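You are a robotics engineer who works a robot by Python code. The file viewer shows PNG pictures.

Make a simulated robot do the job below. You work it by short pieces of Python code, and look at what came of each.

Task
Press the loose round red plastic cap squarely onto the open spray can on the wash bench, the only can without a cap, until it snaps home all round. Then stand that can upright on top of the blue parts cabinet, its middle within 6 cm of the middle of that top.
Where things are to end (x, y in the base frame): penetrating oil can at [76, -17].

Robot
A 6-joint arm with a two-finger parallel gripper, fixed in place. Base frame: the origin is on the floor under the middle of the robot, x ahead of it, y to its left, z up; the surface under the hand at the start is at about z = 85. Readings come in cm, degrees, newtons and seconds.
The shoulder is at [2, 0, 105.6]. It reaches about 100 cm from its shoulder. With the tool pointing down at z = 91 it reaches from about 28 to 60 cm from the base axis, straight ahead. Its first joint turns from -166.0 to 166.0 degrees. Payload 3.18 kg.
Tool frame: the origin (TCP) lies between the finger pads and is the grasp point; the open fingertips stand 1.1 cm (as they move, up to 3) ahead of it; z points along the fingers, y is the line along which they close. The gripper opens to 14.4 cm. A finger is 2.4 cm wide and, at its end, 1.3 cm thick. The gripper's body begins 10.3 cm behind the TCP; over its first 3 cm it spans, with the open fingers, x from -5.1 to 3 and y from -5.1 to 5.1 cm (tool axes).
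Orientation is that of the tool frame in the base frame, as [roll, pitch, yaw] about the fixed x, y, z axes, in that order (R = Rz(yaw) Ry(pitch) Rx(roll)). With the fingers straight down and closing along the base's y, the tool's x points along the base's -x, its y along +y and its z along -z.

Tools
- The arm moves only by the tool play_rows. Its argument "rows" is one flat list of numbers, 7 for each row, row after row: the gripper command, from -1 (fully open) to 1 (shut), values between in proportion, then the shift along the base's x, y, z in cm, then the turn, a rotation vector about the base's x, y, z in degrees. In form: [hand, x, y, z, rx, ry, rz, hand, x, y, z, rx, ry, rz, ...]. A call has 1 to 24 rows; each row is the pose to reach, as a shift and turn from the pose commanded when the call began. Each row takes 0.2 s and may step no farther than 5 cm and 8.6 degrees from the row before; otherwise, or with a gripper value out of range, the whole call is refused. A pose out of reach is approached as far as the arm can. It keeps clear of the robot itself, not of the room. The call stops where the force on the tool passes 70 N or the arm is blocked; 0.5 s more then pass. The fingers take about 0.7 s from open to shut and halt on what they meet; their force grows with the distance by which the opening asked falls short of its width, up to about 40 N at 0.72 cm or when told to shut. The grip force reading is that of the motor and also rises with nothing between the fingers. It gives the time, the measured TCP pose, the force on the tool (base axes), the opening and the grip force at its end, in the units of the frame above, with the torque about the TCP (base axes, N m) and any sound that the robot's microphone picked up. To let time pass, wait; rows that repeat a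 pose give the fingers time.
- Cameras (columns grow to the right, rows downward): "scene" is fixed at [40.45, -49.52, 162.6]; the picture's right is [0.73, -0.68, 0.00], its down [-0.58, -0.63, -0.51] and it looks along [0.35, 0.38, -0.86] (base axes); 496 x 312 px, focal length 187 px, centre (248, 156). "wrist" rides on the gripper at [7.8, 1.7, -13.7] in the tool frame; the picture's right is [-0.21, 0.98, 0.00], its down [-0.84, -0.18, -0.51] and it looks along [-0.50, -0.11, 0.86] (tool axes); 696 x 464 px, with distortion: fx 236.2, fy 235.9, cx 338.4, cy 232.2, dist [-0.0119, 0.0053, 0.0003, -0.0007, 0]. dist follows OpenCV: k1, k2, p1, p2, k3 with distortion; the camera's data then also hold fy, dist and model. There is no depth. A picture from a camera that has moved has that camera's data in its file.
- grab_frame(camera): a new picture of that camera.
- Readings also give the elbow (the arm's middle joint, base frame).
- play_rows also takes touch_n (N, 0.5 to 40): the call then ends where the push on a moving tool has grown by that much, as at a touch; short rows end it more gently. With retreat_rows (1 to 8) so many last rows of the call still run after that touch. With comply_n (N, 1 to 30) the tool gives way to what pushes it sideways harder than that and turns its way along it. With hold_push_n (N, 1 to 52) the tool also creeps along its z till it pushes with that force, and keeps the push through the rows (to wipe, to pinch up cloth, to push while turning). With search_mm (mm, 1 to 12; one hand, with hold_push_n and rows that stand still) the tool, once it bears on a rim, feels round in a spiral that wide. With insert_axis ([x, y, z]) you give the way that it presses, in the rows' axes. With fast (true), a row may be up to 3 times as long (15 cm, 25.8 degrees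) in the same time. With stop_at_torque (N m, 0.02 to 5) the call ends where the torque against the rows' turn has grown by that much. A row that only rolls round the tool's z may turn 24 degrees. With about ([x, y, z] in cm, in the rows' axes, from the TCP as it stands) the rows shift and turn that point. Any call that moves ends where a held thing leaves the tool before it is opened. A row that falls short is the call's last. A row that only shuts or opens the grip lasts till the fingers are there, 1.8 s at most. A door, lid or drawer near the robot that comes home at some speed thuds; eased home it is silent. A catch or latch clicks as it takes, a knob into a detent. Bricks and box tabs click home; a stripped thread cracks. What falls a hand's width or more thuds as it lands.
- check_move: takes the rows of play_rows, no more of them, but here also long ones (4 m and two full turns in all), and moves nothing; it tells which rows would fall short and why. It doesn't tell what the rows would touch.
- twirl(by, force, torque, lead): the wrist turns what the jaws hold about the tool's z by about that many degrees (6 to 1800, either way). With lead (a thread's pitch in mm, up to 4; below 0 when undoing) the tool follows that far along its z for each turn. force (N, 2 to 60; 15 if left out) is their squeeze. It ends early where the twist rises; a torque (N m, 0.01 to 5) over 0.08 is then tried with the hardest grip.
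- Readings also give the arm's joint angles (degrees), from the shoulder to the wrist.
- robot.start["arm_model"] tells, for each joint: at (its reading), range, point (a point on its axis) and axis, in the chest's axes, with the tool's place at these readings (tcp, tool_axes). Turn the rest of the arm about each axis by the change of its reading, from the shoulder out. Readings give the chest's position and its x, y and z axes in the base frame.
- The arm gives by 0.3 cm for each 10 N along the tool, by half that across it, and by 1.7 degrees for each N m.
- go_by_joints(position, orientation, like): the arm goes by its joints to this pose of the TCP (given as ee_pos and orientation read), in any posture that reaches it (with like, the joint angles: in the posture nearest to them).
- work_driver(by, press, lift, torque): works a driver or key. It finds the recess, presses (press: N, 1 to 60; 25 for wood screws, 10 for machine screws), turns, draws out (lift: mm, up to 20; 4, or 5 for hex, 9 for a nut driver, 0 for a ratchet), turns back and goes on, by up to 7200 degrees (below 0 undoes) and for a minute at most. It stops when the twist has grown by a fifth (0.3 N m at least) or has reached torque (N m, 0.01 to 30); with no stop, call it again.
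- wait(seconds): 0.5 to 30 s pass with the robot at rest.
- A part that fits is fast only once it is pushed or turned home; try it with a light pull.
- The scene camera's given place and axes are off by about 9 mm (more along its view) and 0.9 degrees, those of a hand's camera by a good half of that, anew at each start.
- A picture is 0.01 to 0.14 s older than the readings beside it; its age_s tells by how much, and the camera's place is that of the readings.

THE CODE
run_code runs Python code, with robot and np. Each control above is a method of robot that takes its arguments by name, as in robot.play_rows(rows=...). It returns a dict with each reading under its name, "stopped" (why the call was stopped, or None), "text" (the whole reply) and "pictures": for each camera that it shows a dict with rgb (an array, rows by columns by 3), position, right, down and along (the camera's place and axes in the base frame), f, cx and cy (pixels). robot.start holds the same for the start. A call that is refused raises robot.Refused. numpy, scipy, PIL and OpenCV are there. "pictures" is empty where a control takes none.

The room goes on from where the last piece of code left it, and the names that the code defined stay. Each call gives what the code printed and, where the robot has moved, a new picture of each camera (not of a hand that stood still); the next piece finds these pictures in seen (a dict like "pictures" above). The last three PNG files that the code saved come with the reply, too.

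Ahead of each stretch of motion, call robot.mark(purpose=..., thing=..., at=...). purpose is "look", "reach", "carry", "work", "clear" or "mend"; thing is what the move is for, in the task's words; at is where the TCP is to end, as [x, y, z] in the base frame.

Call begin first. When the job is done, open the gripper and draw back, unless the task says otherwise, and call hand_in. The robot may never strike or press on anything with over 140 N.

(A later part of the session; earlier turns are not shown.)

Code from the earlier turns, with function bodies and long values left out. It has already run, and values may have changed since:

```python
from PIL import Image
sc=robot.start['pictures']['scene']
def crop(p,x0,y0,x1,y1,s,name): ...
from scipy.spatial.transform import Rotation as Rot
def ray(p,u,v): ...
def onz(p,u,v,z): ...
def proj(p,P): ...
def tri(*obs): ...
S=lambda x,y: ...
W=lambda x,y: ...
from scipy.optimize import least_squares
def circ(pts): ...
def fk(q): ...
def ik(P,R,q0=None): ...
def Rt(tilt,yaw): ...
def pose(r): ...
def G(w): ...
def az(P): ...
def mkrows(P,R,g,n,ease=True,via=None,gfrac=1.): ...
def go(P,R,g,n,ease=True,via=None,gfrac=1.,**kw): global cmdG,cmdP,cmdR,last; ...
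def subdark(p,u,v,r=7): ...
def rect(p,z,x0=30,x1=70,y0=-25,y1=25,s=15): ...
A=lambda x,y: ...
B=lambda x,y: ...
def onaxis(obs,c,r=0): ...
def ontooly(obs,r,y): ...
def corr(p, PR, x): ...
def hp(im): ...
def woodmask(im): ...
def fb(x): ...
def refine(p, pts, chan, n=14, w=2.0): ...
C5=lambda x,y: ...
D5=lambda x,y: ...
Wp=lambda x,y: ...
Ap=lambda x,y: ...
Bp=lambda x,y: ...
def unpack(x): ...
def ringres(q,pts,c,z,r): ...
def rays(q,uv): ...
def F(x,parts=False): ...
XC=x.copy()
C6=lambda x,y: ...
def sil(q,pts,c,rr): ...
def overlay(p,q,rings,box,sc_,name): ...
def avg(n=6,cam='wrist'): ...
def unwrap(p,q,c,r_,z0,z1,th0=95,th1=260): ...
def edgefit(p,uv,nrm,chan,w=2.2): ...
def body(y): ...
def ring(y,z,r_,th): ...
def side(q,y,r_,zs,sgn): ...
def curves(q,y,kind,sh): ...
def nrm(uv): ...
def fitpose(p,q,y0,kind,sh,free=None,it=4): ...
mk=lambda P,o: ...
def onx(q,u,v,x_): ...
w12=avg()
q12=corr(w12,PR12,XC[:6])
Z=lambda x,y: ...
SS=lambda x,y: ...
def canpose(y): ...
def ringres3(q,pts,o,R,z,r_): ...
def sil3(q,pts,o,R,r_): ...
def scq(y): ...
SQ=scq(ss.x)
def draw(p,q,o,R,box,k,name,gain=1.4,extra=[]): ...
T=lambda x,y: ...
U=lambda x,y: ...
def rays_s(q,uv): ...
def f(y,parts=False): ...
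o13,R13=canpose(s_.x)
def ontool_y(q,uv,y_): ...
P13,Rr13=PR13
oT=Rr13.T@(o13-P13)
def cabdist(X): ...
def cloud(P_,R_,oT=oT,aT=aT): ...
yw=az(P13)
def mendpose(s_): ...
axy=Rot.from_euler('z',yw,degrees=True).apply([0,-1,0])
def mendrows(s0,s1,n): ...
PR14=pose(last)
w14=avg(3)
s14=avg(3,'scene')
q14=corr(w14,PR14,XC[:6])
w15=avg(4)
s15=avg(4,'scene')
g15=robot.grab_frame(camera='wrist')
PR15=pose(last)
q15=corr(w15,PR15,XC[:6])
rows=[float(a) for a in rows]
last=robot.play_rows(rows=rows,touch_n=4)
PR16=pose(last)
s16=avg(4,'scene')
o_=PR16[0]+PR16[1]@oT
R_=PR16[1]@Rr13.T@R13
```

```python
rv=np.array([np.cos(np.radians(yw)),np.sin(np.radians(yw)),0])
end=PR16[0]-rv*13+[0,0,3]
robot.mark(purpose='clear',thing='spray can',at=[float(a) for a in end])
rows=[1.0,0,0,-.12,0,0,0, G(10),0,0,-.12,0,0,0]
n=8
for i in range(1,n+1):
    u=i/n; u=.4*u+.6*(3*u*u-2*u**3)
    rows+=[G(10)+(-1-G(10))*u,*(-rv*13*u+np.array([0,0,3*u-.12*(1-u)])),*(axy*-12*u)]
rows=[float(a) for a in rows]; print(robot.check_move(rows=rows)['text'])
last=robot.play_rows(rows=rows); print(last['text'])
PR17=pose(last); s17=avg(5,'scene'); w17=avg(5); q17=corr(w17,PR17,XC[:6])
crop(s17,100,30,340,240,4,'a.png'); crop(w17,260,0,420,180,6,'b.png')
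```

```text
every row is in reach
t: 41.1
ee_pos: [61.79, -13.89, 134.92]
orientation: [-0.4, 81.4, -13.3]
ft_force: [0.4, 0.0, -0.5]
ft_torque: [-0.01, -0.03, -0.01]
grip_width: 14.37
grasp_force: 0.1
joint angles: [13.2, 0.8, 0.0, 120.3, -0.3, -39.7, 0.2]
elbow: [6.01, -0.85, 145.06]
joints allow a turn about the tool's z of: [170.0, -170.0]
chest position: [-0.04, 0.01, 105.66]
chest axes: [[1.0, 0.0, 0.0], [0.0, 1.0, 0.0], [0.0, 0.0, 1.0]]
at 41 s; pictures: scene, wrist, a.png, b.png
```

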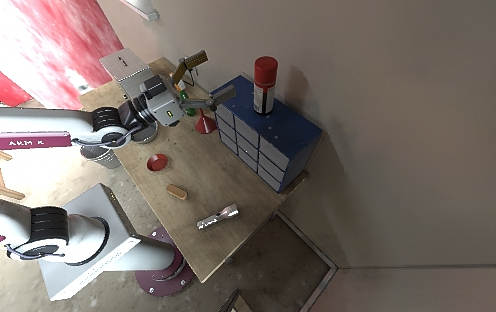

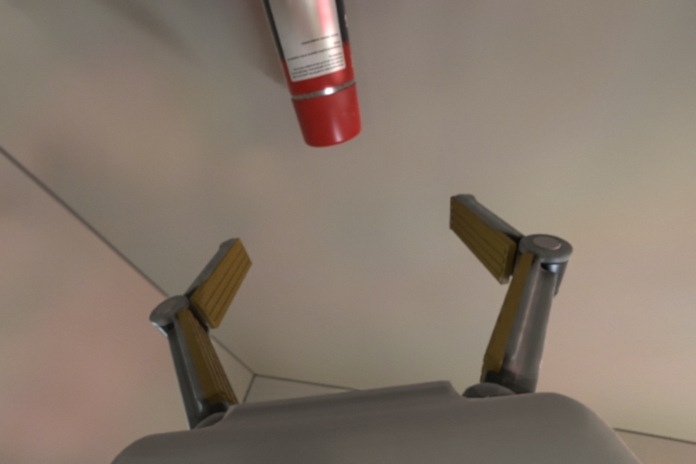

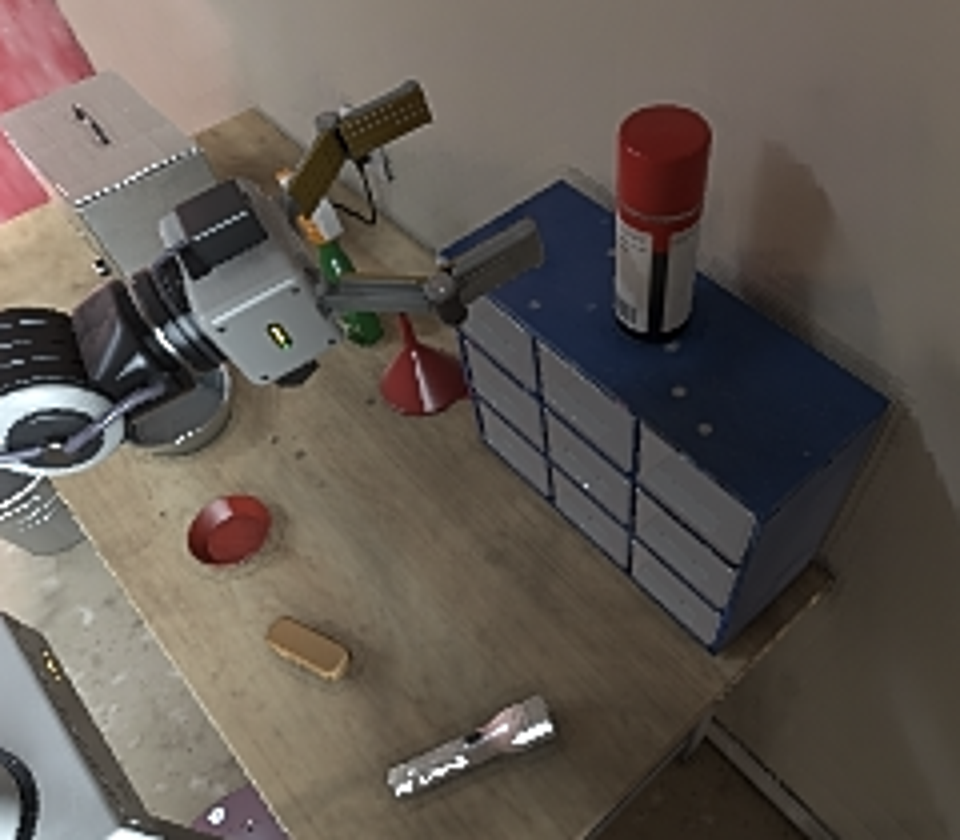

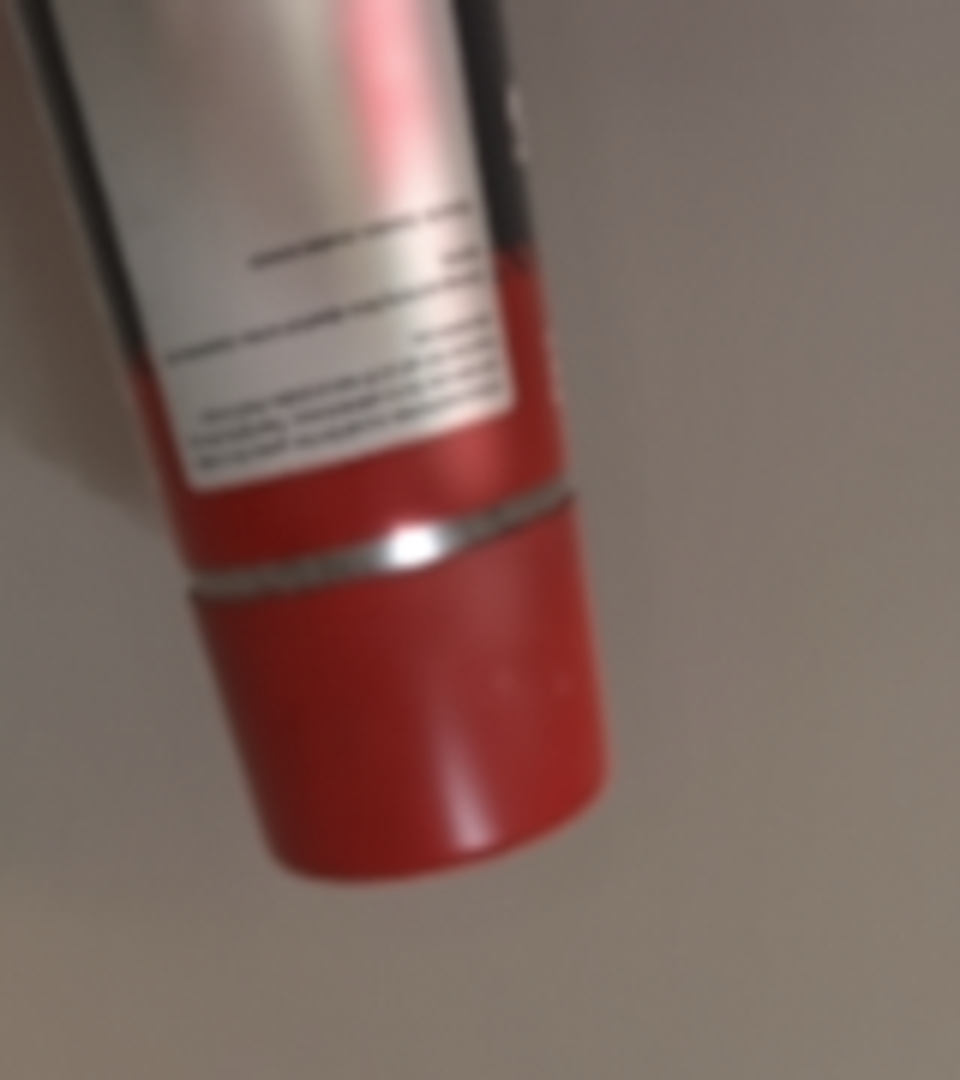

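```python
Y=lambda x,y:(260+x/6-.5,y/6-.5)
print('cap top centre from scene',onz(SQ,100+666/4-.5,30+133/4-.5,115.05+17.7).round(1),'foot',onz(SQ,100+655/4-.5,30+316/4-.5,115.05).round(1))
c17=least_squares(lambda y:sil(q17,np.array([Y(130,365),Y(185,560),Y(535,260),Y(566,460)]),y,3.2),[76,-17]).x; print('from wrist',c17.round(1))
def hz(q,uv,c,r_=3.2): return onaxis((q,*uv),np.array(c),r_)[0][2]
def prof(p,q,c,z0,z1):
    im=unwrap(p,q,c,3.2,z0,z1,110,240).astype(float); return im
Image.fromarray(np.vstack([unwrap(w12,q12,[60.55,-4.45],3.2,96.2,99.5,100,255),unwrap(w17,q17,c17,3.2,126.2,129.5,92,247)])).save('a.png')
Image.fromarray(np.hstack([sc['rgb'][40:250,120:340],s17['rgb'][40:250,120:340]])).resize((1760,840),Image.BICUBIC).save('b.png')
```

```text
cap top centre from scene [ 76.4 -17.3 132.8] foot [ 77. -17. 115.]
from wrist [ 76.7 -17.2]
at 41 s; pictures: a.png, b.png
```

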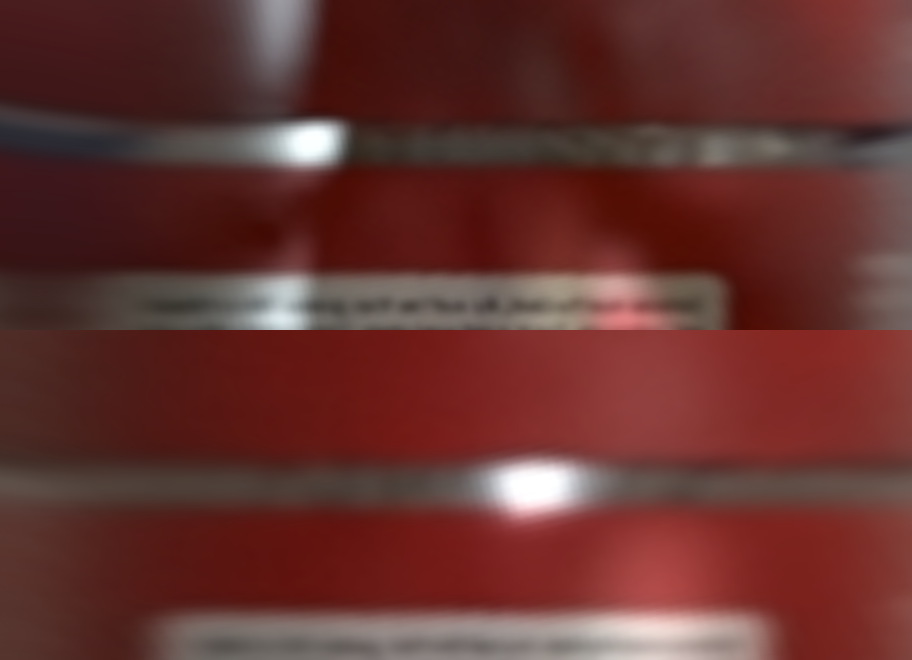

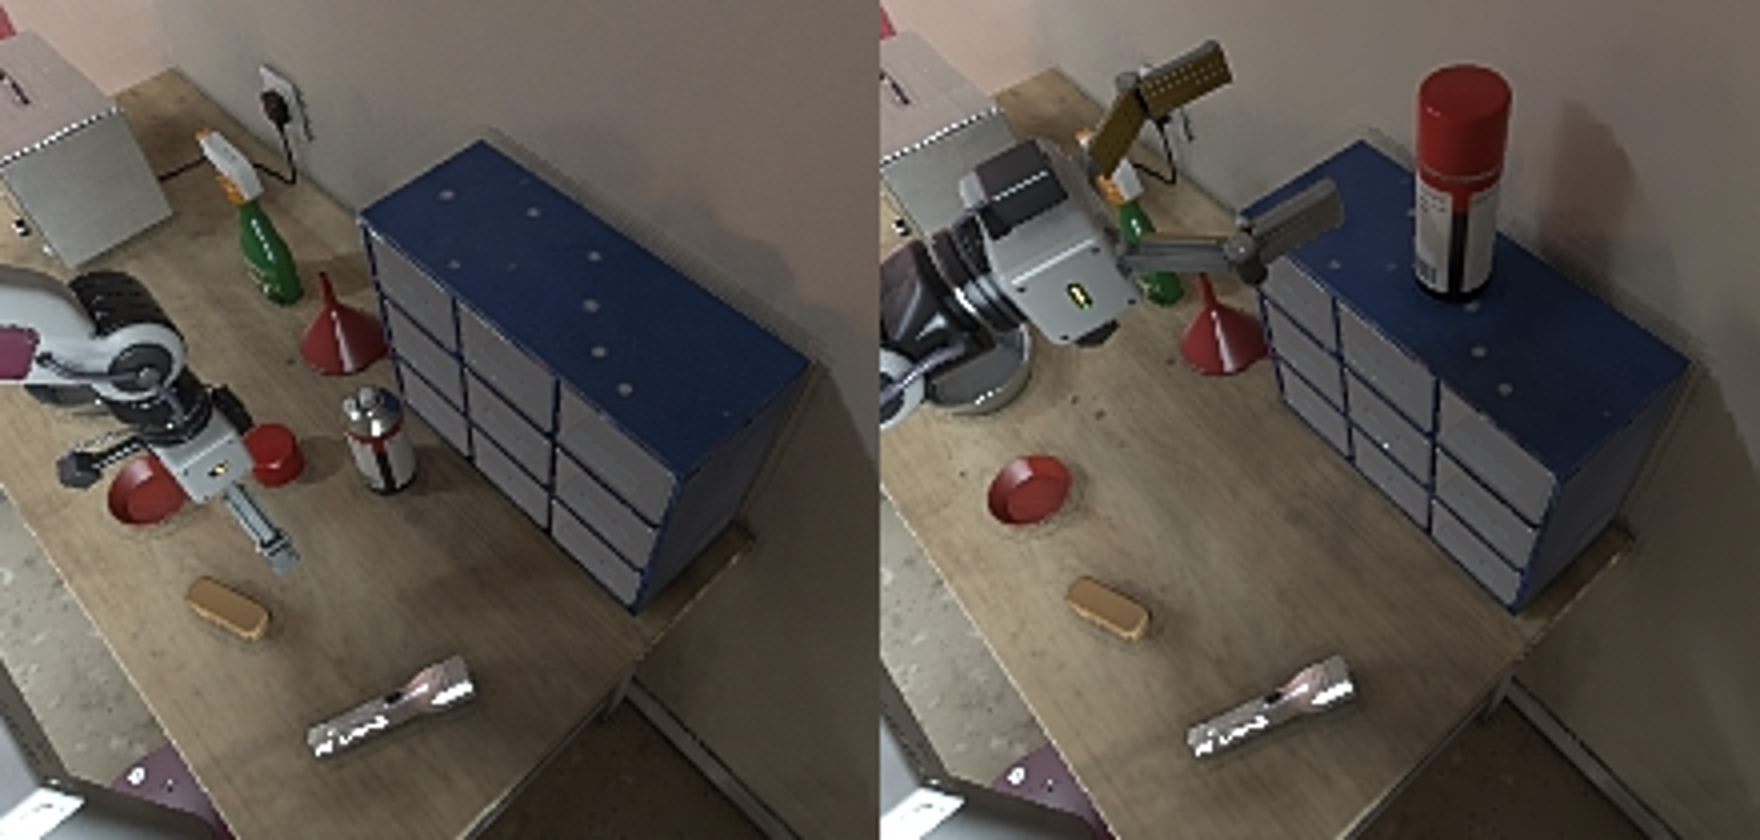

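Request:
hand_in()

```text
Handed in.
```

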